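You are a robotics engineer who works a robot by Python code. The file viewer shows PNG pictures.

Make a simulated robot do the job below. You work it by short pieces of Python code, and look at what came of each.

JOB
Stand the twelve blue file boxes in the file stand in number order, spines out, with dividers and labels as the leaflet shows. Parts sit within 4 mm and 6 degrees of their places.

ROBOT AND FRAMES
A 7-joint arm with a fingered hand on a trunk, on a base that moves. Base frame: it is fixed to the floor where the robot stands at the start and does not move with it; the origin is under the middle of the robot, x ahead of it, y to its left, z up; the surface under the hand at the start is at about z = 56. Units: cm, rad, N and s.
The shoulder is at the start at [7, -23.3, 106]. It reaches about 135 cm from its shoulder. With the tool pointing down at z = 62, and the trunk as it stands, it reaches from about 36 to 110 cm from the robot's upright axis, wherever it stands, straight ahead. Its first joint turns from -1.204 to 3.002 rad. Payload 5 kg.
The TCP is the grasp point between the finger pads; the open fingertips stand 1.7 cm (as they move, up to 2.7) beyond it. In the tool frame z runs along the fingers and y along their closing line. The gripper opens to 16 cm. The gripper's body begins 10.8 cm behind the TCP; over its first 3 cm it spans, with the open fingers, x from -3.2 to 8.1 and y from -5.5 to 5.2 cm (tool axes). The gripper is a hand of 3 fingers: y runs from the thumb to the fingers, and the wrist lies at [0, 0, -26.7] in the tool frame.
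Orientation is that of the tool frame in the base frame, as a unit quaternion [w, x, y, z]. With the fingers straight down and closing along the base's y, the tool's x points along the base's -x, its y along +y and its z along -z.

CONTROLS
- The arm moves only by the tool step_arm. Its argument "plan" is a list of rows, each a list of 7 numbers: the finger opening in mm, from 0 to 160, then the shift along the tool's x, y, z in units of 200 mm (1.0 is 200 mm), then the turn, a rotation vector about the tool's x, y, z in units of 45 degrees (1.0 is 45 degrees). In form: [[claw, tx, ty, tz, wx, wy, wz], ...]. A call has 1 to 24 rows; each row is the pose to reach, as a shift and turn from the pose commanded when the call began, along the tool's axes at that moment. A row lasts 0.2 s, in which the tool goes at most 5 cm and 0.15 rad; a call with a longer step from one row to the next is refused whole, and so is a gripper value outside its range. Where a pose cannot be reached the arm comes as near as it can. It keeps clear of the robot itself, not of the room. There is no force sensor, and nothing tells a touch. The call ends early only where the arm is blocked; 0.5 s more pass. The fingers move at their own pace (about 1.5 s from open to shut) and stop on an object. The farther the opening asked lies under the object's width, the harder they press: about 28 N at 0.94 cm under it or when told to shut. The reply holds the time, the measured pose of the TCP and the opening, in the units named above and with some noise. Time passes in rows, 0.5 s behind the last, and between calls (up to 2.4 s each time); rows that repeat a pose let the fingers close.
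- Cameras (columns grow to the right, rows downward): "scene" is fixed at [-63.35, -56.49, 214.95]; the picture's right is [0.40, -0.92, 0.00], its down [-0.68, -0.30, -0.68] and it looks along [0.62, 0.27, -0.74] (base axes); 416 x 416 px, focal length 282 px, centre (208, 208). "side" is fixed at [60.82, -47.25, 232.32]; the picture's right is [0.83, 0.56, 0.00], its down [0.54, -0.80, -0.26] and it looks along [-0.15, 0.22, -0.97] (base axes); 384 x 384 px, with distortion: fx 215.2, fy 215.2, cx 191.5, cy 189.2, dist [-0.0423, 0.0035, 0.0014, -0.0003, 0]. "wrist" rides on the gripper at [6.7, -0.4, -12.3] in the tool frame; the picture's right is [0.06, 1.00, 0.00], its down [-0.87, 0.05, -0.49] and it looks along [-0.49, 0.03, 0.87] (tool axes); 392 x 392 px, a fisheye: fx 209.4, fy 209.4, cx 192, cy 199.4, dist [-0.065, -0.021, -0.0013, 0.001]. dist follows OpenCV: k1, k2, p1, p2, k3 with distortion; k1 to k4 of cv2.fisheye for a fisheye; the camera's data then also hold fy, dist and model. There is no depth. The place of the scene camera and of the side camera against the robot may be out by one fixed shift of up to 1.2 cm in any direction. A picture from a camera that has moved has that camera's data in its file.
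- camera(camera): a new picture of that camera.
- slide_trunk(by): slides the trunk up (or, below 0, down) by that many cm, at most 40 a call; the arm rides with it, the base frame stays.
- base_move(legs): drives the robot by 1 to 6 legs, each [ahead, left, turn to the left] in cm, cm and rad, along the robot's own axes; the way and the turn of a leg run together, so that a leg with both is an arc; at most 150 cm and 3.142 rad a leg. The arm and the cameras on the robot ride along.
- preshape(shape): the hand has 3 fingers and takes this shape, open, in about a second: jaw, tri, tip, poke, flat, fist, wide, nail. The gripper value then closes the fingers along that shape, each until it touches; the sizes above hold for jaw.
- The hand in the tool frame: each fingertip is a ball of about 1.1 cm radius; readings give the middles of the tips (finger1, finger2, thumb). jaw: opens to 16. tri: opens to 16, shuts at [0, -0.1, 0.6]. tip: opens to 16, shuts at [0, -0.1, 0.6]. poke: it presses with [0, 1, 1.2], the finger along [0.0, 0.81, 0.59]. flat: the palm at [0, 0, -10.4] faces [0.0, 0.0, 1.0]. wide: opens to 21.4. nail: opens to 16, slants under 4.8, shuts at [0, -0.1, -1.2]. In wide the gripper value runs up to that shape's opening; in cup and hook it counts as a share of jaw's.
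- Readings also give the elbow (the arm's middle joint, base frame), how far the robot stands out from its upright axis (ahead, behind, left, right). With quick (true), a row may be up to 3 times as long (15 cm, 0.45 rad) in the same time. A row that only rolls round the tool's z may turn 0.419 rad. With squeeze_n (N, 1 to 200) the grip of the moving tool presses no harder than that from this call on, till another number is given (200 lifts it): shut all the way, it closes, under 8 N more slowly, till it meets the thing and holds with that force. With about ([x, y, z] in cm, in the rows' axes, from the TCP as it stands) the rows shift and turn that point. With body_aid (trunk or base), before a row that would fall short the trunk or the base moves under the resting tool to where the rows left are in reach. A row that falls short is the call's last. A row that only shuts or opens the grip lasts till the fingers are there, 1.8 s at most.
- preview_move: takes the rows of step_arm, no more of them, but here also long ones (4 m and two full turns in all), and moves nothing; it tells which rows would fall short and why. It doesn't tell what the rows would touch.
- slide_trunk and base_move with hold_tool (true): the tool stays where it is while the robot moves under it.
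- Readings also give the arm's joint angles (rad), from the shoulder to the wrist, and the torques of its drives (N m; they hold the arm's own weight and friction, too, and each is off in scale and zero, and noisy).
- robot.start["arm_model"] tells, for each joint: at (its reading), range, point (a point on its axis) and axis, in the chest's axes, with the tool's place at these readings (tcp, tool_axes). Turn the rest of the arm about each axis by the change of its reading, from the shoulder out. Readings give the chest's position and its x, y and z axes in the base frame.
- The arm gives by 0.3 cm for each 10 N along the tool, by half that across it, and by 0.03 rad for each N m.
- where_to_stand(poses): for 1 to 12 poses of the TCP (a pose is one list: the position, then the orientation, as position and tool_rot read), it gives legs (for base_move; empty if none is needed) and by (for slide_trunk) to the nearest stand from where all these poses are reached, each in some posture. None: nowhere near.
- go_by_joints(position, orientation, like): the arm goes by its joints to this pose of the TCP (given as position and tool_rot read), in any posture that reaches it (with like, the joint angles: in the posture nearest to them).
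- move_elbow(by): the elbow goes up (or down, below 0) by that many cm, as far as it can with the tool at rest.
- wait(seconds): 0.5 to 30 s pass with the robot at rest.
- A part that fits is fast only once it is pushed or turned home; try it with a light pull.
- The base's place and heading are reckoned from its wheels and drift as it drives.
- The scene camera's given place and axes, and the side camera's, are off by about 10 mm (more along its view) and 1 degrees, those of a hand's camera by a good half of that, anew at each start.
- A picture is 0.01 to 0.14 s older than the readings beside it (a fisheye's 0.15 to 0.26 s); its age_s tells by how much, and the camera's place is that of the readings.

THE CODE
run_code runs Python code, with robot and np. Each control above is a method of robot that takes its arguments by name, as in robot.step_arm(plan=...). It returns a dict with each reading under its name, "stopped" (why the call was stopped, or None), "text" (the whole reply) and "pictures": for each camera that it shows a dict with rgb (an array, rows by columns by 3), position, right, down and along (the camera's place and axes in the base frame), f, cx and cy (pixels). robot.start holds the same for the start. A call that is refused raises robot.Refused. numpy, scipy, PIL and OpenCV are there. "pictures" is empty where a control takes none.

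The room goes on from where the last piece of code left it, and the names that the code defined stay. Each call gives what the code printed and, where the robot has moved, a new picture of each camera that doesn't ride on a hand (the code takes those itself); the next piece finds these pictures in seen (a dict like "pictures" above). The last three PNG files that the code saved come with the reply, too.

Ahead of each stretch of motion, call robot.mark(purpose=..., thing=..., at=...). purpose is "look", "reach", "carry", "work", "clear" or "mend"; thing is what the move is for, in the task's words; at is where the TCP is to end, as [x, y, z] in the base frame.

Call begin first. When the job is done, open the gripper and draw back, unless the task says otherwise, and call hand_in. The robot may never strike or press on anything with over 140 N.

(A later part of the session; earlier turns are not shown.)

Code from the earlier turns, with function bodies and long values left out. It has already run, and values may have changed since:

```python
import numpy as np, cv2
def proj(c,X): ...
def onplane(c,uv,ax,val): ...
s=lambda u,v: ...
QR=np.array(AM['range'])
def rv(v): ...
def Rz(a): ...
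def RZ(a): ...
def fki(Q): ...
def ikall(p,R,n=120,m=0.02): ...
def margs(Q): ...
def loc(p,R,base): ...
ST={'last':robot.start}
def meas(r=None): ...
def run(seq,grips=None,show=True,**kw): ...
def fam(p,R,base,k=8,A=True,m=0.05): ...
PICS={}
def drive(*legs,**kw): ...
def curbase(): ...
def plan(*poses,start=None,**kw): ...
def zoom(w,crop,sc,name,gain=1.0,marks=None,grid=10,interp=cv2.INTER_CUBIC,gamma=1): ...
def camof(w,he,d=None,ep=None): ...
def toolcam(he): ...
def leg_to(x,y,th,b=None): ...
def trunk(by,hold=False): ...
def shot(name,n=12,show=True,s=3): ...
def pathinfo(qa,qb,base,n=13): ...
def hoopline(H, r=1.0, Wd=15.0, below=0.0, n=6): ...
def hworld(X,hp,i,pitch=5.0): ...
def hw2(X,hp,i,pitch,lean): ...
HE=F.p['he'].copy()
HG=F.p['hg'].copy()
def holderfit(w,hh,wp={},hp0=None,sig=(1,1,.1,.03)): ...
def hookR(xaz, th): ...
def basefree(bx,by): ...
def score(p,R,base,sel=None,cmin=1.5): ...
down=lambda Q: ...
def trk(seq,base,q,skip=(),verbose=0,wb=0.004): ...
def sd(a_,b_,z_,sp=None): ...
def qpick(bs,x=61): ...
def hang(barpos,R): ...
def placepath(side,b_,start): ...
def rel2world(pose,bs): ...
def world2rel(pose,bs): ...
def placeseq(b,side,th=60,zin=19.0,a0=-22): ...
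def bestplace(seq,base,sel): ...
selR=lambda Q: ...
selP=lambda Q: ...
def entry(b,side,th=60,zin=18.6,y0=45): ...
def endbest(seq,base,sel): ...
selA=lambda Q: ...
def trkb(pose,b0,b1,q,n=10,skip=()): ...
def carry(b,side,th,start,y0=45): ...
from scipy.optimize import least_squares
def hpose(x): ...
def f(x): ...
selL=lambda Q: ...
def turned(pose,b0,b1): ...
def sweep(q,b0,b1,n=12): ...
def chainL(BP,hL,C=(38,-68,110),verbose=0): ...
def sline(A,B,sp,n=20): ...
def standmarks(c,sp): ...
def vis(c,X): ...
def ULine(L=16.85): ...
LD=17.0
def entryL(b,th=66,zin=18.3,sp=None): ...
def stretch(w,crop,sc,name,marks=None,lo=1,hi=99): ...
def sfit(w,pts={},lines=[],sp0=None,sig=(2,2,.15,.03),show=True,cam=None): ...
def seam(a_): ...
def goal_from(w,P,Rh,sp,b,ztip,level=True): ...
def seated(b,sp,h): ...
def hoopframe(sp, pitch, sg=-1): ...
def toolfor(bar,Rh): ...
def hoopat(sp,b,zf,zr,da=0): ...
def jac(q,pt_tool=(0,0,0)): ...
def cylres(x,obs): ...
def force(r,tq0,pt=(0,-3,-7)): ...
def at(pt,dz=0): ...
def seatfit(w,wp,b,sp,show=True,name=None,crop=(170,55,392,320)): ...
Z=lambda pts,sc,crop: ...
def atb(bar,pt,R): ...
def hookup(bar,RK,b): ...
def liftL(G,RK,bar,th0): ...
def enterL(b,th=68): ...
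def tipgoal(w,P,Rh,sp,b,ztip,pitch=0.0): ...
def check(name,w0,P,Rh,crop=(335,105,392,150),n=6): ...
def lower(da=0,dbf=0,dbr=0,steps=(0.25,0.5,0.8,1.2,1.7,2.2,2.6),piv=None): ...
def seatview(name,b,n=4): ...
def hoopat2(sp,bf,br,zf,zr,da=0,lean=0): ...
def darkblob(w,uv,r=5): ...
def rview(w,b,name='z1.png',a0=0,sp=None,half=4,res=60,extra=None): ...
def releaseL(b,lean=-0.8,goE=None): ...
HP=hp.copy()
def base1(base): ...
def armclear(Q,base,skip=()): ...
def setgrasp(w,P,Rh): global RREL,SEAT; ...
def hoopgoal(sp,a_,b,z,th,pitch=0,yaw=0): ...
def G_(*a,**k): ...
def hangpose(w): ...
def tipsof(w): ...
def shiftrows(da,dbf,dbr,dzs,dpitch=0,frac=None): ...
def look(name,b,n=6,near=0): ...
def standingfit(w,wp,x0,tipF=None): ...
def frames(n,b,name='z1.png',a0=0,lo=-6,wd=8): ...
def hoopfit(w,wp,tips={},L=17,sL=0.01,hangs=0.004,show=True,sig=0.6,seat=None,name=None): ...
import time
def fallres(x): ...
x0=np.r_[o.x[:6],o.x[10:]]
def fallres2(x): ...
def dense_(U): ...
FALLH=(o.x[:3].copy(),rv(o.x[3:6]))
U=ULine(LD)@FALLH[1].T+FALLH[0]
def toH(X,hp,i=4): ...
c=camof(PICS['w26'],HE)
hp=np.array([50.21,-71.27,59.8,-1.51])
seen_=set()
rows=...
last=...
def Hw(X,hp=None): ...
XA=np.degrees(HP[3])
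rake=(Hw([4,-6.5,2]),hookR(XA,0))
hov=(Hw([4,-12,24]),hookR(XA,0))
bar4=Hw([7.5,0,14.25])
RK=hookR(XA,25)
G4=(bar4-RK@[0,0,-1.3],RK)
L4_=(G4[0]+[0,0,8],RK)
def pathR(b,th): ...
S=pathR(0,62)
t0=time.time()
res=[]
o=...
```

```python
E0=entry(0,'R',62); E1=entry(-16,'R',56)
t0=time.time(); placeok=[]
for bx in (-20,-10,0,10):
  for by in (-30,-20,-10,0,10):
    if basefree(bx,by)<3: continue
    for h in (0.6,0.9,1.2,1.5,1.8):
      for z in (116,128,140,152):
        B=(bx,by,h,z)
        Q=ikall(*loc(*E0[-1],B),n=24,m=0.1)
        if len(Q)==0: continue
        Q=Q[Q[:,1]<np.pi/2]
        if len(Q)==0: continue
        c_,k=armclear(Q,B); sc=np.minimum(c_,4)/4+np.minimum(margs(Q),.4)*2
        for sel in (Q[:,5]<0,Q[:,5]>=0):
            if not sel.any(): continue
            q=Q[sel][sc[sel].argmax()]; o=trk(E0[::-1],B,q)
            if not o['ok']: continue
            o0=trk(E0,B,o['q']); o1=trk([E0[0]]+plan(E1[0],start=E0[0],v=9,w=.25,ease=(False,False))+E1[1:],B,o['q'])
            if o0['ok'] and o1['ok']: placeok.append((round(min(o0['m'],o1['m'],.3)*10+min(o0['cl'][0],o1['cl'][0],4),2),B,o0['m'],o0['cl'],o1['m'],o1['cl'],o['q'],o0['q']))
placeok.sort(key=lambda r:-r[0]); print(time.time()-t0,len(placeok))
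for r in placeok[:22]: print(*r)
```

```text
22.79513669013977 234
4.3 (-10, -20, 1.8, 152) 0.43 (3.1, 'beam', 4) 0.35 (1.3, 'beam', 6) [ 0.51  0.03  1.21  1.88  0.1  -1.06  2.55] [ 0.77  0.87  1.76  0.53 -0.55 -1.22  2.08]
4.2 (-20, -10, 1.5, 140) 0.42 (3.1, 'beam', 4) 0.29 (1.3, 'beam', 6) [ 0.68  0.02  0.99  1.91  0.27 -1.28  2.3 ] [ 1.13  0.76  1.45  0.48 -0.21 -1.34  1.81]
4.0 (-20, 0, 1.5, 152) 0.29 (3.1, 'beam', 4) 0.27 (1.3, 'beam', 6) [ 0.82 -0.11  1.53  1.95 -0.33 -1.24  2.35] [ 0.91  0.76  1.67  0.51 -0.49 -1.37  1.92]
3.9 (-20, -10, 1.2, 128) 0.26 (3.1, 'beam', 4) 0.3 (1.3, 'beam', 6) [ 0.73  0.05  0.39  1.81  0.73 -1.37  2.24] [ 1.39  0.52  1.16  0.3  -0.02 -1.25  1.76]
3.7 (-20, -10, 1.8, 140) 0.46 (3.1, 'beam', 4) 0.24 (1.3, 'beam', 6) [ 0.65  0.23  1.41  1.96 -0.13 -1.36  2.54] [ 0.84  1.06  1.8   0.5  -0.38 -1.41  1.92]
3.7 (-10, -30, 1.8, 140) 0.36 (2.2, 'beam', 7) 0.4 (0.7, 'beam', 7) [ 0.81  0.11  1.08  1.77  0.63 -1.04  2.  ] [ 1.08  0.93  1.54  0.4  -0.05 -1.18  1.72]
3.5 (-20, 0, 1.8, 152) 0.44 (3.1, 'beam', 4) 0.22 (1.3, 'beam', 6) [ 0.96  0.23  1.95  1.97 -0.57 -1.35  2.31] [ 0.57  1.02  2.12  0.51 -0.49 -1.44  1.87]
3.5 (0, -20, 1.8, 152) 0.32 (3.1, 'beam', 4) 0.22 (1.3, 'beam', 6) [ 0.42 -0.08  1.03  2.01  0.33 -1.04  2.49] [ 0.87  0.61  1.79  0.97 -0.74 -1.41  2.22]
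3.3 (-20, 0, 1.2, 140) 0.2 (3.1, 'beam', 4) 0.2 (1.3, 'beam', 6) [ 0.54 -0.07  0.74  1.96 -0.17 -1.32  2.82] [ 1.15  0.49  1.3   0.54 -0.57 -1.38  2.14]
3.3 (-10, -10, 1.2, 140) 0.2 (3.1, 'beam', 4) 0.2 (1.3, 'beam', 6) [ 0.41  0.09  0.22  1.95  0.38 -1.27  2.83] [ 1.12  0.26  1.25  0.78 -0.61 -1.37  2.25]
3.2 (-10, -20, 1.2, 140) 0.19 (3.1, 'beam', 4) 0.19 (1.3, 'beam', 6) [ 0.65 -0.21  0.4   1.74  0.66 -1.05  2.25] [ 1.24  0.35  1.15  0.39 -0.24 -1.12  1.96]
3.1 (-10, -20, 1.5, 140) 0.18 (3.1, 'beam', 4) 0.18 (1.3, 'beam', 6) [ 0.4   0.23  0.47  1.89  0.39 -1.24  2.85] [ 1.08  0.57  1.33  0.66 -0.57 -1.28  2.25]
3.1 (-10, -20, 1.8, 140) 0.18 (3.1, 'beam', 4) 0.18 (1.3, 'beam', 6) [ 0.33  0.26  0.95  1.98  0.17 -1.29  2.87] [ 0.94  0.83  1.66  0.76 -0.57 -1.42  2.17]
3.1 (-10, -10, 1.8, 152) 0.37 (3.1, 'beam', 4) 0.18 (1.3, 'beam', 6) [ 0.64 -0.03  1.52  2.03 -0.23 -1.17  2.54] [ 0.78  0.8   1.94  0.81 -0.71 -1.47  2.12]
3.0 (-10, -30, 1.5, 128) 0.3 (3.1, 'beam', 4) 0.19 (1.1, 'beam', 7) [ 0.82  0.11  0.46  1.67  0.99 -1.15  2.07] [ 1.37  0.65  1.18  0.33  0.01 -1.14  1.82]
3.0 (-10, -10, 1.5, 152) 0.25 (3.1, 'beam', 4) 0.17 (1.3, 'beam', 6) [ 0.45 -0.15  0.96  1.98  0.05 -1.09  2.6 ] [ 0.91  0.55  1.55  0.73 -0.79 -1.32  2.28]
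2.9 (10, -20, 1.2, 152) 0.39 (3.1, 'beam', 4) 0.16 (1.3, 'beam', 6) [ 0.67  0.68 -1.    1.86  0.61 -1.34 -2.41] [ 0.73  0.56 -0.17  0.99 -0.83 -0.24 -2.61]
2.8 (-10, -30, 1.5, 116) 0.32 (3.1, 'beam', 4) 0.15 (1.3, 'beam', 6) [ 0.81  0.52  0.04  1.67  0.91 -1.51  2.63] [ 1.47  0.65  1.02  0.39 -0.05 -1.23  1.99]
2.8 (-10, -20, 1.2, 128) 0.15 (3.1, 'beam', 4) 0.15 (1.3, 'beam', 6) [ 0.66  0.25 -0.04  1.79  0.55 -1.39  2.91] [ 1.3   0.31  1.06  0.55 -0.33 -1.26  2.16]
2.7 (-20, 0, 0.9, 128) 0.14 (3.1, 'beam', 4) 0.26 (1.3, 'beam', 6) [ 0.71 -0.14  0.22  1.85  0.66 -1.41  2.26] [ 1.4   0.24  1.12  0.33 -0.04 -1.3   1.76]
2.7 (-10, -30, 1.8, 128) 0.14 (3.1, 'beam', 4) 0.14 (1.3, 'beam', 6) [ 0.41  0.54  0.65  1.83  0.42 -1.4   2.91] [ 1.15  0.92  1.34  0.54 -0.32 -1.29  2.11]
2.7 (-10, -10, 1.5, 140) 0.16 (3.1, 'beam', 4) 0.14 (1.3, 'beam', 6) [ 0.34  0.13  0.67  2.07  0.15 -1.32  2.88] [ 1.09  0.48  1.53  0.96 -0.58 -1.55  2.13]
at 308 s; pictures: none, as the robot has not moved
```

```python
t0=time.time(); comb=[]
for r in placeok[:26]:
    B=r[1]; qE=r[6]
    for h1 in (-0.3,0,0.3,0.6,0.9):
        B1=(B[0],B[1],h1,B[3]); C=turned(E0[0],B,B1)
        S=plan(hang([66,-76,100],hookR(XA,40)),L4_,G4,hov,rake,start=C,v=9,w=.25,ease=(False,False))
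        o=trk(S,B1,qE,skip=('trolley',))
        if not o['ok']: continue
        o2=trk(S[::-1]+[C],B1,o['q'],skip=('trolley',))
        if not o2['ok']: continue
        sw=sweep(o2['q'],B1,B); o3=trk(E0,B,o2['q'])
        if not o3['ok']: continue
        comb.append((round(min(o['m'],o2['m'],o3['m'],r[4],.3)*10+min(o['cl'][0],o2['cl'][0],sw[0],o3['cl'][0],3),2),B,h1,C[0].round(),o['m'],o['cl'],o2['m'],o2['cl'],sw,o3['m'],o['q']))
comb.sort(key=lambda r:-r[0]); print(time.time()-t0,len(comb))
for r in comb[:16]: print(*r)
```

```text
9.067166090011597 60
5.0 (-20, 0, 1.2, 140) 0 [ 65. -63. 112.] 0.23 (4.6, 'stack', 9) 0.23 (4.6, 'stack', 0) (7.7, 'green') 0.25 [ 0.74  0.43  0.39  0.48 -0.1  -1.31  2.58]
4.9 (-20, -10, 1.5, 140) -0.3 [  25. -112.  112.] 0.19 (5.3, 'stack', 14) 0.2 (5.3, 'stack', 0) (5.3, 'postR') 0.43 [ 0.88  0.09  0.12  0.38  0.13 -1.26  2.5 ]
4.8 (-10, -10, 1.8, 152) 0 [  37. -102.  112.] 0.24 (4.2, 'stack', 12) 0.23 (4.2, 'stack', 0) (3.2, 'postR') 0.36 [ 0.43  0.27  0.46  0.83 -0.13 -1.32  2.65]
4.8 (-10, -10, 1.8, 152) 0.3 [ 62. -84. 112.] 0.26 (3.2, 'stack', 10) 0.26 (3.2, 'stack', 0) (3.5, 'postR') 0.36 [ 0.24  0.34  0.86  0.97 -0.17 -1.37  2.62]
4.8 (-10, -10, 1.8, 152) 0.6 [ 81. -60. 112.] 0.24 (3.1, 'stack', 9) 0.24 (3.1, 'stack', 0) (3.2, 'postR') 0.37 [ 0.08  0.37  1.28  1.01 -0.13 -1.39  2.48]
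4.8 (-10, -10, 1.8, 152) 0.9 [ 92. -31. 112.] 0.2 (3.8, 'stack', 13) 0.21 (3.8, 'stack', 0) (4.6, 'tape') 0.38 [-0.1   0.41  1.7   0.95 -0.21 -1.37  2.48]
4.7 (-10, -10, 1.5, 152) 0 [ 62. -84. 112.] 0.22 (4.2, 'stack', 10) 0.17 (4.2, 'stack', 0) (3.5, 'postR') 0.17 [ 0.43  0.26  0.47  0.83 -0.1  -1.32  2.62]
4.3 (-20, 0, 1.5, 140) 0 [ 43. -85. 112.] 0.21 (4.5, 'stack', 11) 0.21 (4.5, 'stack', 0) (4.5, 'green') 0.38 [ 0.74  0.44  0.37  0.47 -0.17 -1.31  2.66]
4.2 (-20, -10, 1.8, 140) -0.3 [  -7. -121.  112.] 0.13 (4.8, 'stack', 17) 0.12 (4.8, 'stack', 0) (4.4, 'postR') 0.48 [ 0.88  0.1   0.08  0.39 -0.01 -1.27  2.63]
4.0 (-10, -10, 1.5, 152) 0.3 [ 81. -60. 112.] 0.25 (3.2, 'stack', 9) 0.1 (3.2, 'stack', 0) (3.2, 'postR') 0.1 [ 0.25  0.32  0.87  0.97 -0.07 -1.38  2.51]
4.0 (-20, 0, 1.5, 140) 0.9 [ 86.  -4. 112.] 0.1 (3.0, 'stack', 15) 0.12 (3.0, 'stack', 0) (4.7, 'green') 0.38 [-0.14  0.71  1.74  0.69 -0.18 -1.41  2.44]
3.9 (-20, 0, 1.2, 140) 0.3 [ 80. -35. 112.] 0.18 (2.1, 'stack', 12) 0.18 (2.1, 'stack', 0) (7.3, 'green') 0.25 [ 0.45  0.56  0.81  0.73 -0.14 -1.42  2.55]
3.9 (-10, -10, 1.5, 152) -0.3 [  37. -102.  112.] 0.09 (6.2, 'stack', 12) 0.09 (6.2, 'stack', 0) (3.2, 'postR') 0.21 [ 0.67  0.12  0.13  0.51 -0.04 -1.19  2.62]
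3.8 (-10, -10, 1.5, 152) 0.6 [ 92. -31. 112.] 0.22 (3.1, 'stack', 13) 0.08 (3.1, 'stack', 0) (4.6, 'tape') 0.08 [ 0.06  0.38  1.28  1.   -0.26 -1.38  2.61]
3.5 (-20, 0, 1.2, 140) 0.6 [ 86.  -4. 112.] 0.17 (1.8, 'stack', 15) 0.17 (1.8, 'stack', 0) (7.0, 'green') 0.24 [ 0.18  0.65  1.26  0.78 -0.11 -1.45  2.45]
3.5 (-20, 0, 1.5, 140) 0.3 [ 65. -63. 112.] 0.18 (2.3, 'stack', 9) 0.18 (2.2, 'stack', 0) (4.4, 'green') 0.39 [ 0.44  0.58  0.8   0.71 -0.27 -1.41  2.68]
at 308 s; pictures: none, as the robot has not moved
```

```python
q0=np.array(ST['last']['joint angles']); B0=curbase()
for h1 in (0.0,0.1):
  BK=(-20,0,h1,B0[3]); print('sweep',sweep(q0,B0,BK))
  C=turned(ST['cmd'],B0,BK); print(C[0])
  BK2=(-20,0,h1,140); o=trkb(C,BK,BK2,q0,n=14); print(o)
  pre=(Hw([2,-12,40]),hookR(XA,0)); fam(*pre,BK2,k=10)
  for mid in ([(np.array([25,-68,112]),hookR(0,10))],[(np.array([25,-68,112]),hookR(180,10))]):
    if o['ok']:
      o2=trk(plan(*mid,pre,start=C,v=6,w=.2),BK2,o['q']); print({k:v for k,v in o2.items() if k!='Q'})
```

```text
sweep (6.1, 'beam')
[ -7.23 -68.27 111.08]
{'ok': True, 'q': array([1.49, 0.08, 1.76, 2.09, 0.8 , 0.84, 2.43]), 'm': 0.36, 'cl': (20.6, 'stack', 0)}
    [ 1.69  1.06 -1.9   1.16 -1.39  0.14 -1.55] m 0.07 E [ 17. -70. 143.]
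    [ 1.84  1.03 -2.18  1.19 -1.27  0.27 -1.49] m 0.20 E [ 18. -69. 147.]
    [ 1.96  0.98 -2.41  1.23 -1.15  0.37 -1.42] m 0.15 E [ 19. -68. 150.]
    [ 2.01  0.32  2.47  1.32  0.6   0.63 -0.28] m 0.10 E [ 36. -43. 160.]
    [ 1.97  0.28  2.39  1.31  0.73  0.59 -0.2 ] m 0.18 E [ 37. -41. 158.]
    [ 1.93  0.25  2.3   1.29  0.85  0.54 -0.12] m 0.27 E [ 38. -39. 157.]
    [ 1.86  0.21  2.18  1.26  1.    0.47 -0.02] m 0.38 E [ 40. -37. 154.]
    [1.8  0.18 2.08 1.23 1.12 0.39 0.05] m 0.34 E [ 41. -36. 151.]
    [1.73 0.15 1.95 1.2  1.24 0.29 0.12] m 0.22 E [ 41. -35. 147.]
    [1.63 0.12 1.78 1.16 1.39 0.14 0.2 ] m 0.07 E [ 42. -33. 143.]
{'ok': False, 'why': 'jump 6', 'q': array([ 2.81,  0.59,  2.24,  2.06, -0.21,  0.84,  2.99]), 'm': 0, 'cl': (26.9, 'stack', 0)}
{'ok': True, 'q': array([1.72, 0.15, 1.94, 1.2 , 1.26, 0.28, 0.13]), 'm': 0.18, 'cl': (20.9, 'wallR', 19)}
sweep (6.3, 'beam')
[ -0.48 -66.65 111.08]
{'ok': True, 'q': array([1.49, 0.08, 1.76, 2.09, 0.8 , 0.84, 2.43]), 'm': 0.36, 'cl': (24.2, 'stack', 0)}
    [ 1.74  1.2  -1.94  1.22 -1.39  0.13 -1.54] m 0.07 E [ 17. -71. 143.]
    [ 1.94  1.16 -2.27  1.25 -1.27  0.25 -1.48] m 0.20 E [ 18. -70. 147.]
    [ 2.1   0.46  2.5   1.39  0.43  0.64 -0.42] m 0.07 E [ 36. -45. 163.]
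    [ 2.06  0.42  2.43  1.38  0.55  0.62 -0.34] m 0.14 E [ 37. -43. 161.]
    [ 2.01  0.38  2.34  1.36  0.7   0.57 -0.25] m 0.23 E [ 39. -41. 159.]
    [ 1.96  0.35  2.26  1.34  0.83  0.53 -0.17] m 0.31 E [ 40. -39. 158.]
    [ 1.89  0.31  2.15  1.31  0.97  0.46 -0.08] m 0.41 E [ 41. -37. 155.]
    [ 1.82  0.28  2.05  1.29  1.1   0.38 -0.01] m 0.37 E [ 43. -35. 152.]
    [1.73 0.25 1.92 1.25 1.24 0.27 0.07] m 0.22 E [ 44. -34. 148.]
    [1.63 0.22 1.77 1.22 1.39 0.13 0.15] m 0.07 E [ 44. -33. 143.]
{'ok': False, 'why': 'jump 6', 'q': array([ 2.76,  0.56,  2.09,  2.07, -0.07,  0.84,  2.99]), 'm': 0, 'cl': (26.7, 'stack', 0)}
{'ok': True, 'q': array([1.73, 0.25, 1.92, 1.25, 1.25, 0.27, 0.07]), 'm': 0.17, 'cl': (20.9, 'wallR', 19)}
at 308 s; pictures: none, as the robot has not moved
```

```python
BK=(-20,0,0.0,B0[3]); BK2=(-20,0,0.0,140); C=turned(ST['cmd'],B0,BK); qa=trkb(C,BK,BK2,q0,n=14)['q']
for pre in [(Hw([2,-14,38]),hookR(XA,35)),(Hw([2,-14,44]),hookR(XA,50)),(Hw([-4,-14,34]),hookR(XA,20))]:
    Q=ikall(*loc(*pre,BK2),n=40,m=0.15); Q=Q[(Q[:,5]<-0.5)&(Q[:,1]<1.57)&(Q[:,6]>0)]
    if len(Q)==0: print('none'); continue
    qb=Q[margs(Q).argmax()]; dev,sink,cl,L_,self_,P=pathinfo(qa,qb,BK2); print(pre[0].round(),qb,margs(qb[None]),'dev %.0f sink %.0f cl %.0f L %.0f self %.0f'%(dev,sink,cl,L_,self_)); print(P[::3].round())
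    o=trk(plan(hov,rake,start=pre,v=6,w=.2),BK2,qb,skip=('trolley',)); print({k:v for k,v in o.items() if k!='Q'})
```

```text
[ 58. -72.  98.] [ 0.69  0.06  1.01  1.68 -0.04 -1.82  2.1 ] [0.19] dev 39 sink 0 cl 6 L 117 self 55
[[  -7.  -68.  111.]
 [   1.  -94.  115.]
 [  26. -105.  122.]
 [  52.  -95.  116.]
 [  58.  -72.   98.]]
{'ok': True, 'q': array([ 0.75,  0.41,  0.41,  0.48,  0.01, -1.32,  2.48]), 'm': 0.09, 'cl': (4.6, 'stack', 8)}
[ 58. -72. 104.] [ 0.89 -0.04  1.27  1.77 -0.04 -1.81  1.86] [0.2] dev 33 sink 0 cl 11 L 104 self 59
[[  -7.  -68.  111.]
 [   2.  -91.  111.]
 [  24. -102.  116.]
 [  49.  -94.  115.]
 [  58.  -72.  104.]]
{'ok': True, 'q': array([ 0.75,  0.41,  0.41,  0.48,  0.01, -1.32,  2.48]), 'm': 0.07, 'cl': (4.6, 'stack', 10)}
none
at 308 s; pictures: none, as the robot has not moved
```

```python
def fkw(q,base):
    P,R=[x[0] for x in fki(q)[:2]]; Rb=Rz(base[2]); return (Rb@P+[base[0],base[1],base[3]],Rb@R)
pre=(Hw([2,-14,36]),hookR(XA,35))
qb=np.array([0.69,0.06,1.01,1.68,-0.04,-1.82,2.1])
S=[fkw(qa+(qb-qa)*t,BK2) for t in np.linspace(0,1,30)[1:]]
o=trk(S,BK2,qa,verbose=4); print(o['ok'])
# same turns of the hand, but on a straighter line
for k in (0.0,0.4,0.7):
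    P=np.array([p for p,R in S]); lin=C[0]+(P[-1]-C[0])*np.linspace(0,1,30)[1:,None]
    S2=[(lin[i]+k*(P[i]-lin[i]),S[i][1]) for i in range(len(S))]; o=trk(S2,BK2,qa); print(k,{k:v for k,v in o.items() if k!='Q'})
```

```text
0 [ -7. -72. 111.] [1.47 0.08 1.74 2.07 0.76 0.75 2.42] m 0.44 E [ 42. -31. 134.] 26.2 stack
4 [ -3. -87. 113.] [1.41 0.08 1.68 2.02 0.58 0.4  2.35] m 0.48 E [ 42. -31. 131.] 27.8 stack
8 [  6. -99. 117.] [1.31 0.08 1.59 1.96 0.45 0.03 2.29] m 0.48 E [ 41. -31. 126.] 30.7 stack
12 [  20. -105.  121.] [ 1.22  0.06  1.51  1.91  0.33 -0.33  2.23] m 0.47 E [ 39. -30. 121.] 33.5 stack
16 [  37. -104.  122.] [ 1.16  0.05  1.44  1.85  0.23 -0.7   2.11] m 0.45 E [ 38. -29. 118.] 32.7 stack
20 [ 50. -96. 118.] [ 0.98  0.05  1.27  1.79  0.23 -1.08  2.07] m 0.45 E [ 34. -29. 110.] 27.8 stack
24 [ 58. -84. 109.] [ 0.82  0.06  1.1   1.73  0.23 -1.45  2.  ] m 0.46 E [ 29. -30. 103.] 23.1 stack
28 [ 58. -72.  98.] [ 0.66  0.08  0.94  1.68  0.15 -1.82  1.98] m 0.19 E [ 23. -30.  97.] 18.5 stack
True
0.0 {'ok': True, 'q': array([ 0.69,  0.06,  1.  ,  1.68, -0.02, -1.82,  2.09]), 'm': 0.01, 'cl': (14.9, 'stack', 19)}
0.4 {'ok': True, 'q': array([ 0.7 ,  0.06,  1.02,  1.68, -0.08, -1.82,  2.13]), 'm': 0.05, 'cl': (18.5, 'stack', 28)}
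0.7 {'ok': True, 'q': array([ 0.65,  0.09,  0.92,  1.68,  0.21, -1.82,  1.94]), 'm': 0.18, 'cl': (18.5, 'stack', 28)}
at 308 s; pictures: none, as the robot has not moved
```

```python
def show(o): return {k:v for k,v in o.items() if k!='Q'}
for (bx,by,h1,z) in [(-10,-10,0.6,152),(-10,-10,0.75,152),(-14,-10,0.6,148),(-14,-8,0.5,148),(-14,-8,0.7,148)]:
    BK=(bx,by,h1,B0[3]); BK2=(bx,by,h1,z); C=turned(ST['cmd'],B0,BK); o=trkb(C,BK,BK2,q0,n=14); print((bx,by,h1,z),C[0].round(),sweep(q0,B0,BK),show(o))
    if not o['ok']: continue
    qa=o['q']
    for pre in [(Hw([2,-14,36]),hookR(XA,35))]:
        Q=ikall(*loc(*pre,BK2),n=60,m=0.1); Q=Q[(Q[:,5]<-0.5)&(Q[:,1]<1.57)&(Q[:,6]>0)]
        if len(Q)==0: print('   none'); continue
        qb=Q[(1/(np.minimum(Q-QR[:,0],QR[:,1]-Q)+.02)).sum(1).argmin()]
        S=[fkw(qa+(qb-qa)*t,BK2) for t in np.linspace(0,1,25)[1:]]; P=np.array([p for p,R in S]); lin=C[0]+(P[-1]-C[0])*np.linspace(0,1,25)[1:,None]
        for k in (0.5,1):
            S2=[(lin[i]+k*(P[i]-lin[i]),S[i][1]) for i in range(len(S))]; o=trk(S2+plan(hov,rake,start=pre,v=6,w=.2),BK2,qa,skip=('trolley',)); print('   ',k,'dev',np.linalg.norm(P-lin,axis=1).max().round(),S2[12][0].round(),show(o))
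```

```text
(-10, -10, 0.6, 152) [ 39. -59. 111.] (5.4, 'beam') {'ok': True, 'q': array([1.42, 0.13, 1.96, 1.98, 0.79, 0.78, 2.62]), 'm': 0.36, 'cl': (14.3, 'beam', 0)}
    0.5 dev 19.0 [ 53. -75. 102.] {'ok': True, 'q': array([ 0.1 ,  0.36,  1.29,  1.01, -0.02, -1.39,  2.37]), 'm': 0.11, 'cl': (3.2, 'stack', 32)}
    1 dev 19.0 [ 57. -84. 101.] {'ok': True, 'q': array([ 0.11,  0.36,  1.29,  1.01,  0.02, -1.39,  2.33]), 'm': 0.11, 'cl': (3.3, 'stack', 32)}
(-10, -10, 0.75, 152) [ 46. -51. 111.] (5.7, 'beam') {'ok': True, 'q': array([1.42, 0.13, 1.96, 1.98, 0.79, 0.78, 2.62]), 'm': 0.36, 'cl': (10.6, 'beam', 0)}
    0.5 dev 18.0 [ 57. -70. 100.] {'ok': True, 'q': array([ 0.04,  0.39,  1.5 ,  1.  ,  0.07, -1.39,  2.24]), 'm': 0.11, 'cl': (3.9, 'stack', 32)}
    1 dev 18.0 [ 61. -77.  97.] {'ok': True, 'q': array([ 0.04,  0.39,  1.5 ,  1.  ,  0.07, -1.39,  2.24]), 'm': 0.11, 'cl': (3.9, 'stack', 32)}
(-14, -10, 0.6, 148) [ 35. -59. 111.] (6.4, 'leaf') {'ok': True, 'q': array([1.44, 0.11, 1.89, 2.02, 0.8 , 0.79, 2.56]), 'm': 0.36, 'cl': (18.3, 'beam', 0)}
    0.5 dev 21.0 [ 52. -75. 103.] {'ok': True, 'q': array([ 0.13,  0.41,  1.25,  1.02, -0.02, -1.45,  2.41]), 'm': 0.06, 'cl': (1.8, 'stack', 32)}
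    1 dev 21.0 [ 57. -85. 103.] {'ok': True, 'q': array([ 0.13,  0.41,  1.25,  1.02,  0.02, -1.45,  2.36]), 'm': 0.07, 'cl': (1.9, 'stack', 32)}
(-14, -8, 0.5, 148) [ 30. -62. 111.] (6.1, 'beam') {'ok': True, 'q': array([1.44, 0.11, 1.89, 2.02, 0.8 , 0.79, 2.56]), 'm': 0.36, 'cl': (18.1, 'beam', 0)}
    0.5 dev 22.0 [ 49. -78. 104.] {'ok': True, 'q': array([ 0.17,  0.43,  1.12,  0.97, -0.17, -1.43,  2.56]), 'm': 0.07, 'cl': (2.1, 'stack', 32)}
    1 dev 22.0 [ 53. -88. 105.] {'ok': True, 'q': array([ 0.2 ,  0.42,  1.12,  0.97,  0.02, -1.43,  2.37]), 'm': 0.08, 'cl': (2.2, 'stack', 32)}
(-14, -8, 0.7, 148) [ 40. -52. 111.] (6.4, 'leaf') {'ok': True, 'q': array([1.44, 0.11, 1.89, 2.02, 0.8 , 0.79, 2.56]), 'm': 0.36, 'cl': (16.2, 'beam', 0)}
    0.5 dev 19.0 [ 54. -71. 101.] {'ok': True, 'q': array([ 0.07,  0.45,  1.41,  0.97, -0.01, -1.43,  2.34]), 'm': 0.07, 'cl': (2.5, 'stack', 32)}
    1 dev 19.0 [ 59. -79. 100.] {'ok': True, 'q': array([ 0.08,  0.45,  1.41,  0.97,  0.05, -1.43,  2.29]), 'm': 0.07, 'cl': (2.7, 'stack', 32)}
at 308 s; pictures: none, as the robot has not moved
```

```python
robot.mark(purpose='mend',thing='divider',at=[float(x) for x in Hw([3,-7,6])])
drive(leg_to(-10,-10,0.7))
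w=shot('w65',n=10)
trunk(40,hold=True); trunk(152-ST['last']['chest position'][2],hold=True)
```

```text
t 310.7 stop None pos [44.92, -53.32, 111.35] open 3.1 q [1.778, 0.176, 0.77, 1.883, 0.803, 1.302, 1.564] elbow [58.48, 2.61, 97.75] base [-10.36, -10.3, 0.727] chest [-9.59, -10.45, 83.58]
  meas-cmd [ 0.37 -0.5   0.27] [ 0.36 -0.11  0.58]
t 317.4 stop None pos [44.99, -53.42, 111.29] open 3.1 q [1.541, 0.045, 1.421, 2.176, 0.827, 0.955, 2.128] elbow [56.55, 9.29, 122.52] base [-10.35, -10.29, 0.727] chest [-9.33, -10.57, 123.58]
  meas-cmd [ 0.44 -0.6   0.21] [ 0.23 -0.15  0.66]
t 322.1 stop None pos [45.04, -53.44, 111.25] open 3.1 q [1.384, 0.101, 1.916, 2.007, 0.843, 0.738, 2.608] elbow [57.31, 5.88, 140.83] base [-10.35, -10.29, 0.727] chest [-9.11, -10.46, 152.0]
  meas-cmd [ 0.49 -0.62  0.17] [ 0.28 -0.06  0.6 ]
at 322 s; pictures: scene, side, w65.png
```

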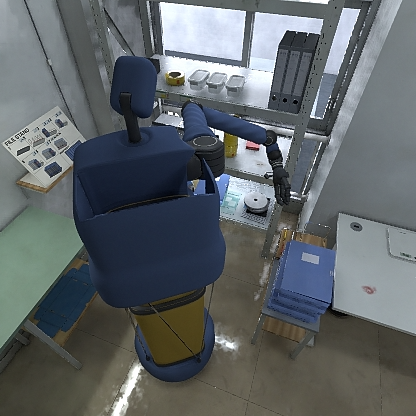

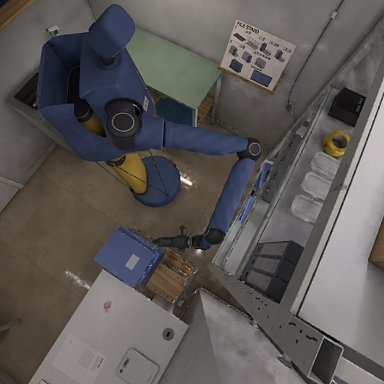

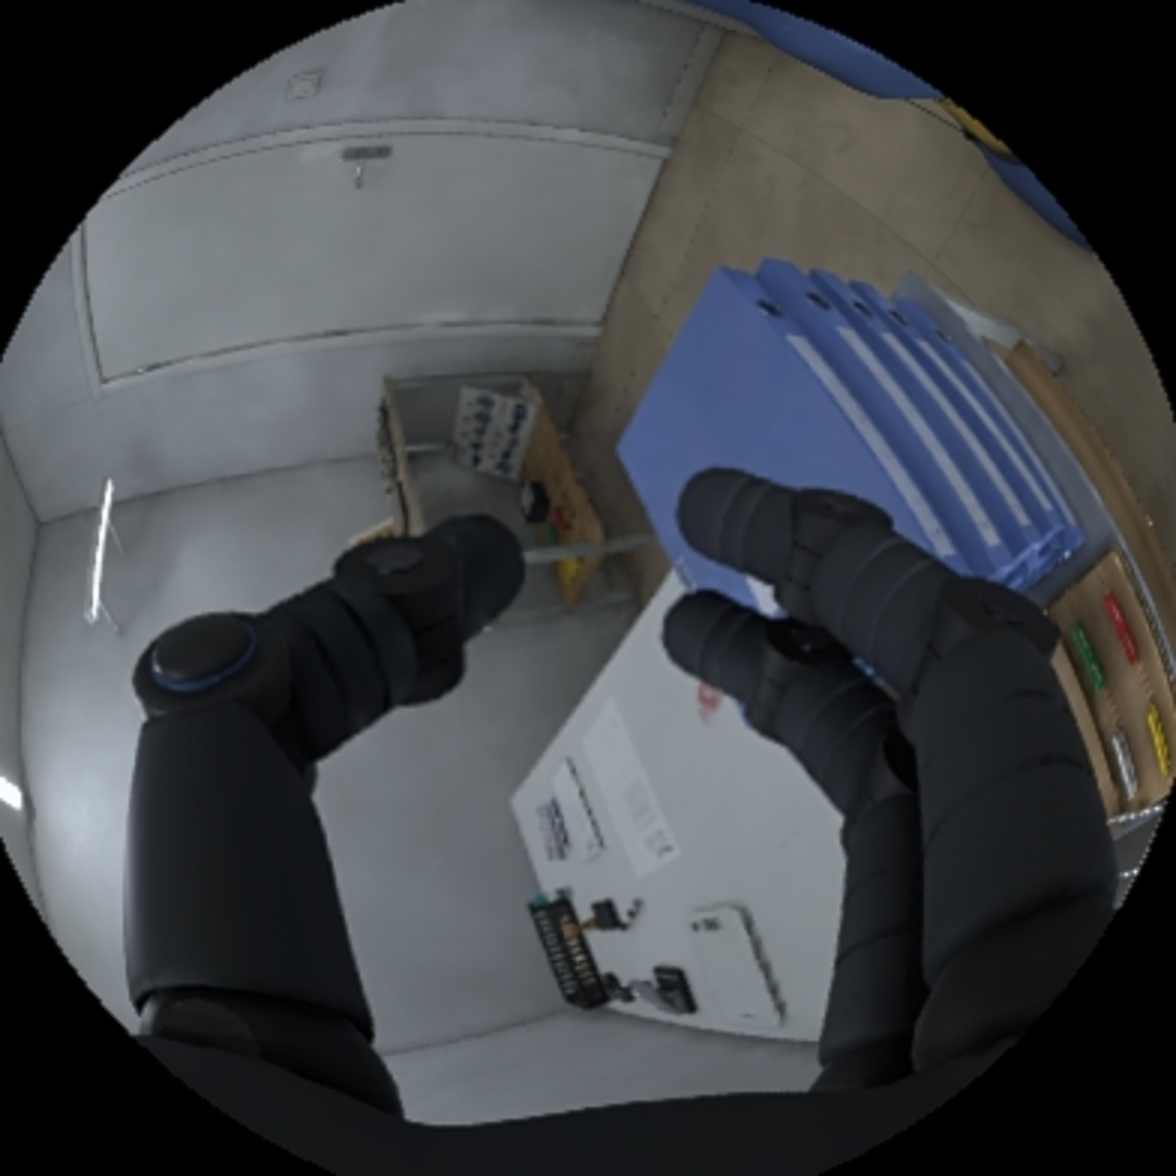

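```python
ST['cmd']=meas(); C=ST['cmd']; BK2=curbase(); qa=np.array(ST['last']['joint angles'])
pre=(Hw([2,-14,36]),hookR(XA,35)); hov=(Hw([3,-11,19]),hookR(XA,6))
Q=ikall(*loc(*pre,BK2),n=60,m=0.1); Q=Q[(Q[:,5]<-0.5)&(Q[:,1]<1.57)&(Q[:,6]>0)]; qb=Q[(1/(np.minimum(Q-QR[:,0],QR[:,1]-Q)+.02)).sum(1).argmin()]
ts=np.linspace(0,1,9)[1:]; S=[fkw(qa+(qb-qa)*t,BK2) for t in ts]; P=np.array([p for p,R in S]); lin=C[0]+(P[-1]-C[0])*ts[:,None]
W=[(lin[i]+0.6*(P[i]-lin[i]),S[i][1]) for i in range(len(S))]
S=plan(*W[:-1],(Hw([2,-13,30]),hookR(XA,26)),hov); o=trk(S,BK2,qa,skip=('trolley',),verbose=3); print(len(S),show(o))
assert o['ok'] and o['cl'][0]>2
run(S,list(np.linspace(32,32,len(S)-10))+list(np.linspace(40,160,10)))
w=shot('w66',n=12)
```

```text
0 [ 45. -55. 110.] [1.37 0.12 1.92 1.98 0.82 0.68 2.58] m 0.42 E [ 57.   6. 140.] 12.1 beam
3 [ 48. -62. 105.] [1.24 0.09 1.92 2.05 0.69 0.21 2.39] m 0.47 E [ 55.   6. 133.] 17.3 beam
6 [ 53. -68. 102.] [ 1.11  0.09  1.95  2.08  0.57 -0.22  2.22] m 0.43 E [ 52.   3. 126.] 20.9 stack
9 [ 56. -72. 100.] [ 0.97  0.11  1.97  2.09  0.46 -0.63  2.08] m 0.42 E [ 50.  -0. 120.] 19.1 stack
12 [ 59. -73.  99.] [ 0.81  0.14  1.98  2.07  0.35 -1.01  1.98] m 0.44 E [ 46.  -5. 113.] 17.8 stack
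15 [ 60. -73.  98.] [ 0.72  0.22  2.05  2.03  0.17 -1.36  1.84] m 0.48 E [ 46. -12. 110.] 16.9 stack
18 [ 59. -73.  96.] [ 0.57  0.27  2.03  1.94  0.07 -1.66  1.74] m 0.35 E [ 42. -18. 106.] 16.1 stack
21 [ 59. -72.  87.] [ 0.3   0.24  1.86  1.74  0.04 -1.78  1.85] m 0.23 E [ 32. -26. 101.] 11.1 stack
24 [ 61. -73.  79.] [ 0.07  0.26  1.57  1.51  0.11 -1.71  2.11] m 0.30 E [ 25. -34.  99.] 9.5 stack
25 {'ok': True, 'q': array([ 0.07,  0.26,  1.57,  1.51,  0.11, -1.71,  2.11]), 'm': 0.23, 'cl': (9.3, 'stack', 23)}
t 329.0 stop None pos [60.57, -72.77, 78.78] open 15.98 q [0.082, 0.232, 1.597, 1.559, 0.031, -1.724, 2.152] elbow [25.05, -32.58, 98.42] base [-10.36, -10.29, 0.727] chest [-9.26, -10.97, 151.98]
  err [-0.04  0.03  0.04] [ 0.24 -0.16  0.11]
at 329 s; pictures: scene, side, w66.png
```

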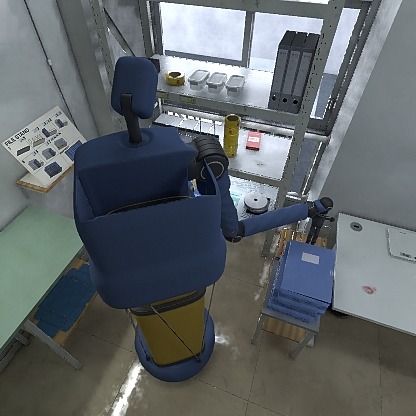

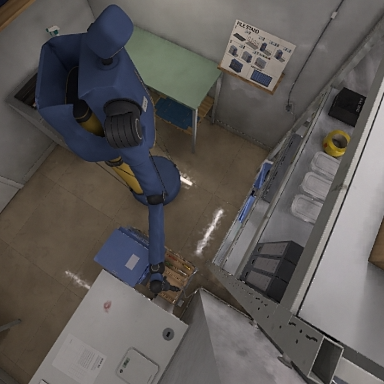

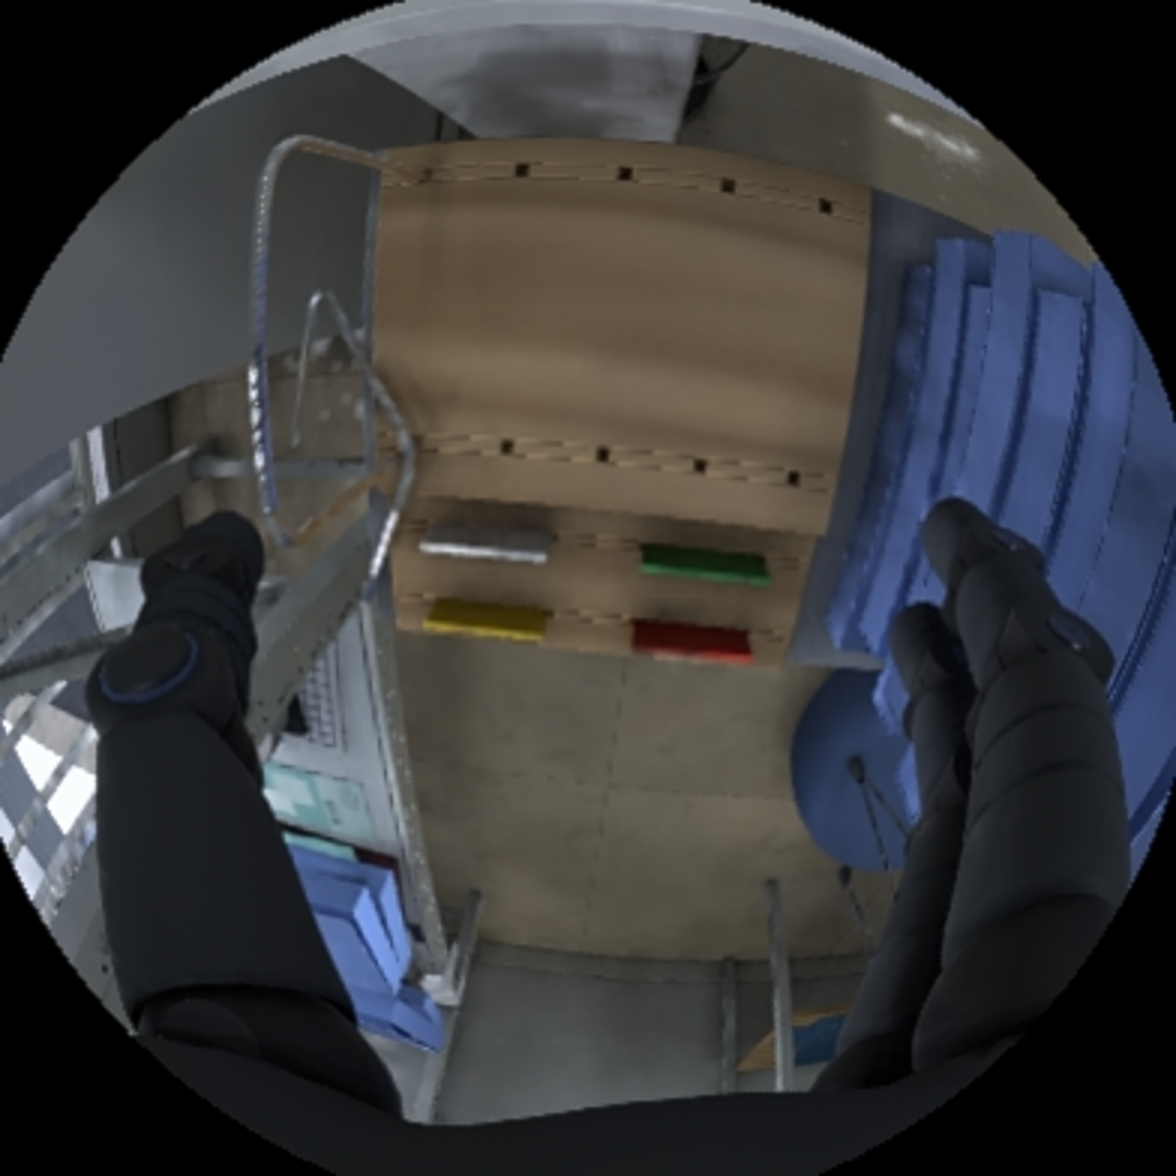

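```python
w=PICS['w66']; print(ST['last']['fingertips'])
hh={}
for k,uv in {('B',3):(522,170),('B',2):(626,174),('B',1):(728,186),('B',0):(825,206),('F',3):(507,446),('F',2):(602,455),('F',1):(700,466),('F',0):(794,478)}.items(): hh[k]=s(*uv)
HP,lean=holderfit(w,hh,{4:Z([(385,160),(340,150),(300,141),(272,170),(262,230),(257,320),(256,400),(262,470),(272,520),(285,542),(330,512),(365,487)],3,(0,0))})
zoom(w,(70,80,170,220),8,'a.png',gain=1.8,marks=[(proj(camof(w,HE),hworld(ULine(LD)@FALLH[1].T+FALLH[0],HP,4)),(0,255,0),1)])
```

```text
[[1.56, 9.08, 0.7], [-1.56, 9.08, 0.58], [0.03, -9.25, 0.47]]
hp [ 51.17 -70.6   59.77  -1.49] [0.05 0.06 0.07 0.  ] lean [ 0.    0.    0.    0.   -0.02] res [-0.4  0.  -0.7 -0.3  0.2  0.   0.5  0.5 -0.2  1.   0.7  0.4  0.2  0.2 -0.6  0.7 -1.2  0.3  0.2  2.   1.1  0.3 -1.6 -1.5 -0.1 -1.6  0.3 -1.5]
at 329 s; pictures: a.png
```

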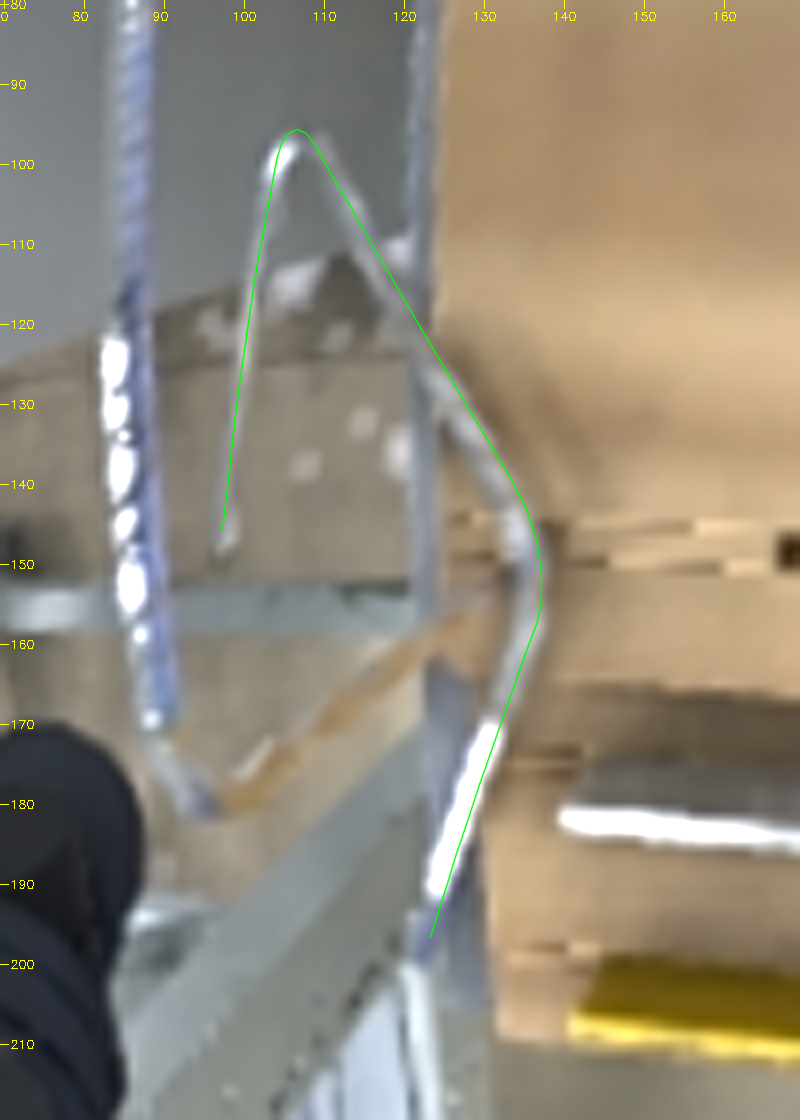

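```python
tc=toolcam(HE)
print('tip proj',proj(tc,[[0,-9.25,.47],[1.56,9.08,.7],[-1.56,9.08,.6]])*3)
for nm,uv,x in [('IP',(185,565),1.15),('MCP',(143,665),1.35),('base',(200,1030),1.5),('DIP',(1008,545),2.6),('PIP',(1070,635),2.75)]:
    print(nm,onplane(tc,s(*uv),0,x))
for nm,uv in [('outerIP',(140,575)),('outerMCP',(87,685)),('outer',(97,800)),('outer',(110,900)),('outer',(130,1000)),('inner',(255,640)),('inner',(265,790)),('inner',(310,900)),('inner',(350,1000))]:
    print(nm,onplane(tc,s(*uv),0,0.6))
zoom(w,(10,150,150,380),5,'a.png',gain=4,gamma=.8)
```

```text
tip proj [[219.15 556.84]
 [952.91 534.4 ]
 [921.21 639.78]]
IP [[ 1.15 -8.46 -2.13]]
MCP [[ 1.35 -7.07 -5.72]]
base [[  1.5   -3.69 -10.78]]
DIP [[ 2.6   8.48 -2.15]]
PIP [[ 2.75  7.03 -5.96]]
outerIP [[  0.6  -10.4   -1.64]]
outerMCP [[ 0.6  -9.04 -5.62]]
outer [[ 0.6  -7.09 -7.95]]
outer [[ 0.6  -6.02 -9.43]]
outer [[  0.6   -5.23 -10.69]]
inner [[ 0.6  -6.   -3.73]]
inner [[ 0.6  -4.44 -7.  ]]
inner [[ 0.6  -3.37 -8.5 ]]
inner [[ 0.6  -2.69 -9.64]]
at 329 s; pictures: a.png
```

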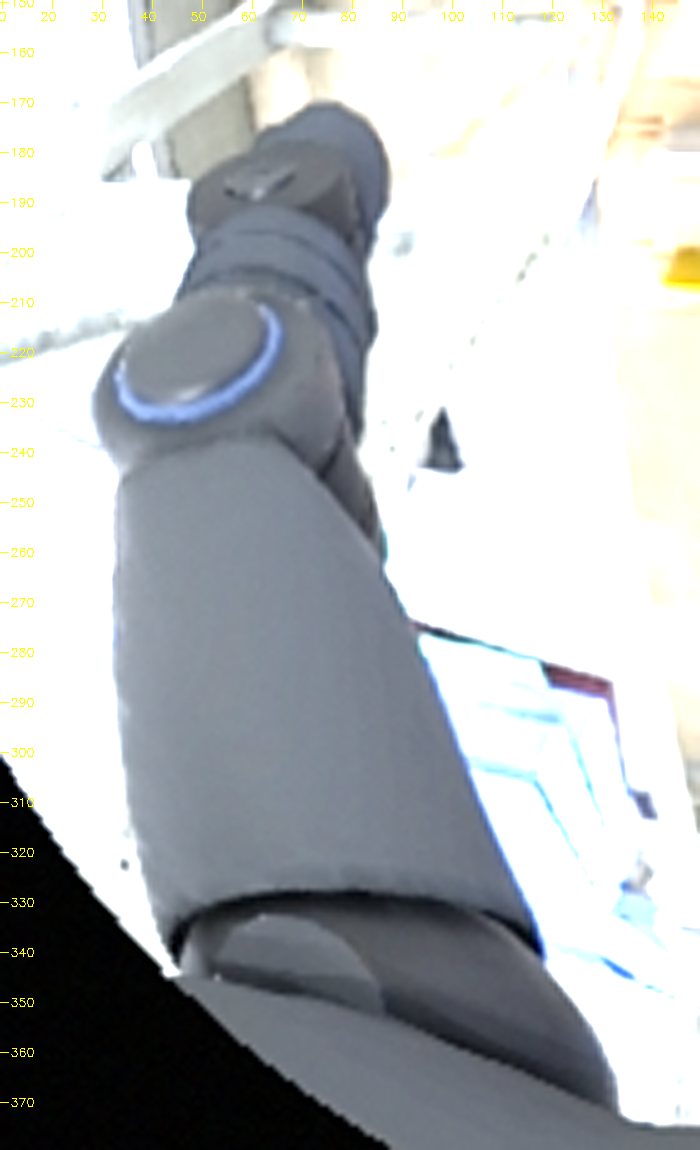

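```python
XA=np.degrees(HP[3]); R0_=hookR(XA,0)
def thumbat(x,y,z,op=160,R=None):
    R=R0_ if R is None else R
    return (Hw([x,y,z])-R@[0,-(op/20+1.2),0.5],R)
robot.mark(purpose='mend',thing='divider',at=[float(x) for x in thumbat(2.6,3.3,1.4)[0]])
S=plan(thumbat(3,-2.6,9),thumbat(2.8,-1.6,4.6),thumbat(2.7,1.4,3.3),v=3.5); o=trk(S,curbase(),ST['last']['joint angles'],skip=('trolley',)); print(len(S),show(o))
run(S,160); w=shot('w67',n=8,show=False)
def thumbH(r=None):
    r=r or ST['last']; p,R=meas(r); return toH(np.array(r['fingertips'])@R.T+p,HP).round(2)
print(thumbH())
c=camof(w,HE)
zoom(w,(0,0,392,392),3,'a.png',gain=2,grid=20,marks=[(proj(c,hworld(ULine(LD)@FALLH[1].T+FALLH[0],HP,4)),(0,255,0),1),(proj(c,hw2(hoopline(HG[0],HG[1]),HP,4,5,-.02)),(255,0,0),1),(proj(c,np.vstack([hworld([x,0,0],HP,i) for x in (0,15) for i in range(5)])),(255,255,0))])
```

```text
7 {'ok': True, 'q': array([ 0.04,  0.33,  1.46,  1.11,  0.08, -1.45,  2.24]), 'm': 0.31, 'cl': (3.8, 'stack', 4)}
t 331.0 stop None pos [63.69, -72.19, 63.48] open 15.98 q [0.037, 0.302, 1.464, 1.166, 0.04, -1.466, 2.274] elbow [25.93, -37.04, 99.52] base [-10.35, -10.29, 0.727] chest [-9.25, -10.96, 151.99]
  err [ 0.14  0.13 -0.09] [0.   0.   0.18]
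[[  4.18 -16.72   3.01]
 [  1.06 -16.73   3.13]
 [  2.62   1.58   3.2 ]]
at 331 s; pictures: scene, side, a.png
```

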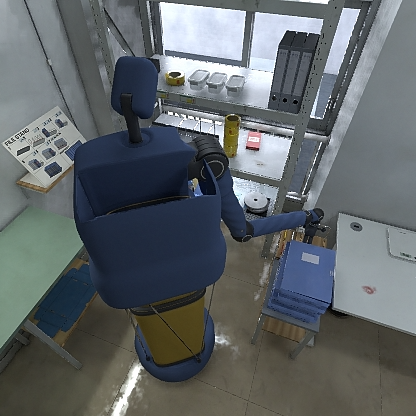

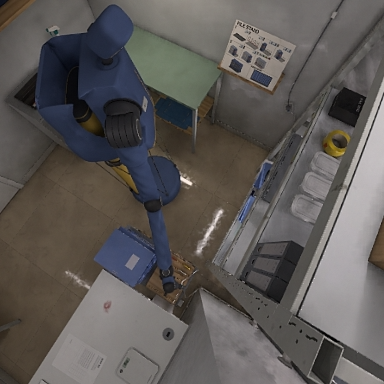

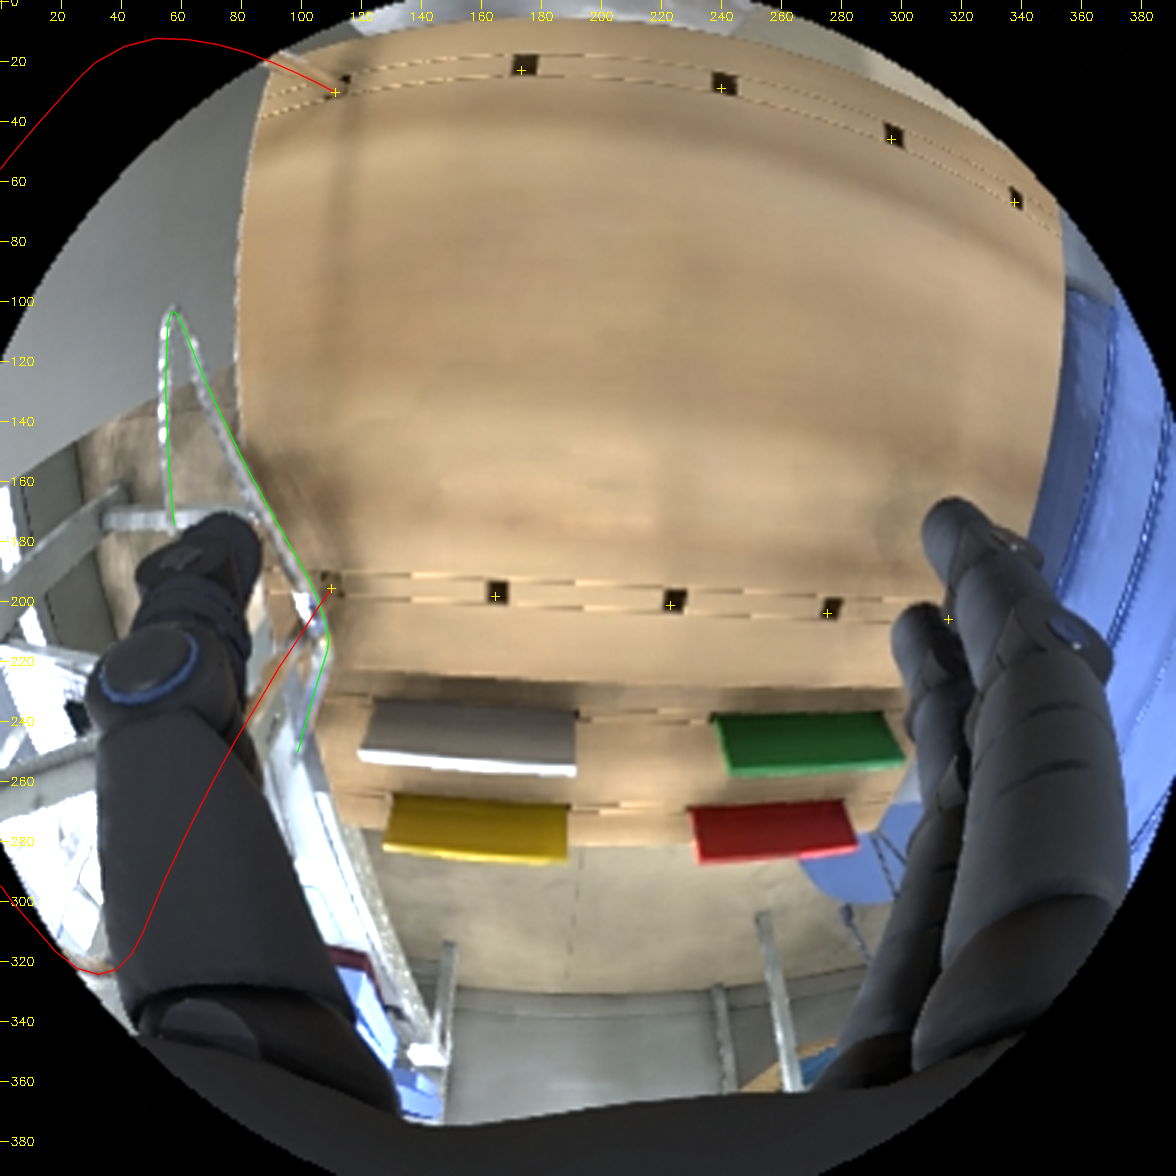

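```python
tq0=np.array(ST['last']['joint torques'])
S=[thumbat(2.7,2.5,3.0),thumbat(2.7,3.2,2.3),thumbat(2.7,3.3,1.55),thumbat(2.9,2.7,1.5),thumbat(3.3,1.7,1.5),thumbat(3.8,0.5,1.5),thumbat(4.4,-0.7,1.5)]
robot.mark(purpose='mend',thing='divider',at=[float(x) for x in thumbat(7,-7,1.5)[0]])
r=run(S,160); w=shot('w68',n=8,show=False); print(thumbH())
c=camof(w,HE)
zoom(w,(0,0,392,392),3,'a.png',gain=1.2,grid=20,marks=[(proj(c,np.vstack([hworld([x,0,0],HP,i) for x in (0,15) for i in range(5)])),(255,255,0))])
```

```text
t 333.5 stop None pos [61.49, -73.97, 61.91] open 15.98 q [0.026, 0.302, 1.51, 1.14, 0.04, -1.435, 2.229] elbow [25.47, -37.35, 99.61] base [-10.35, -10.29, 0.727] chest [-9.24, -10.99, 151.99]
  err [-0.1   0.21  0.14] [0.   0.   0.18]
[[  5.77 -19.06   1.44]
 [  2.65 -19.07   1.56]
 [  4.1   -0.89   1.55]]
at 334 s; pictures: scene, side, a.png
```

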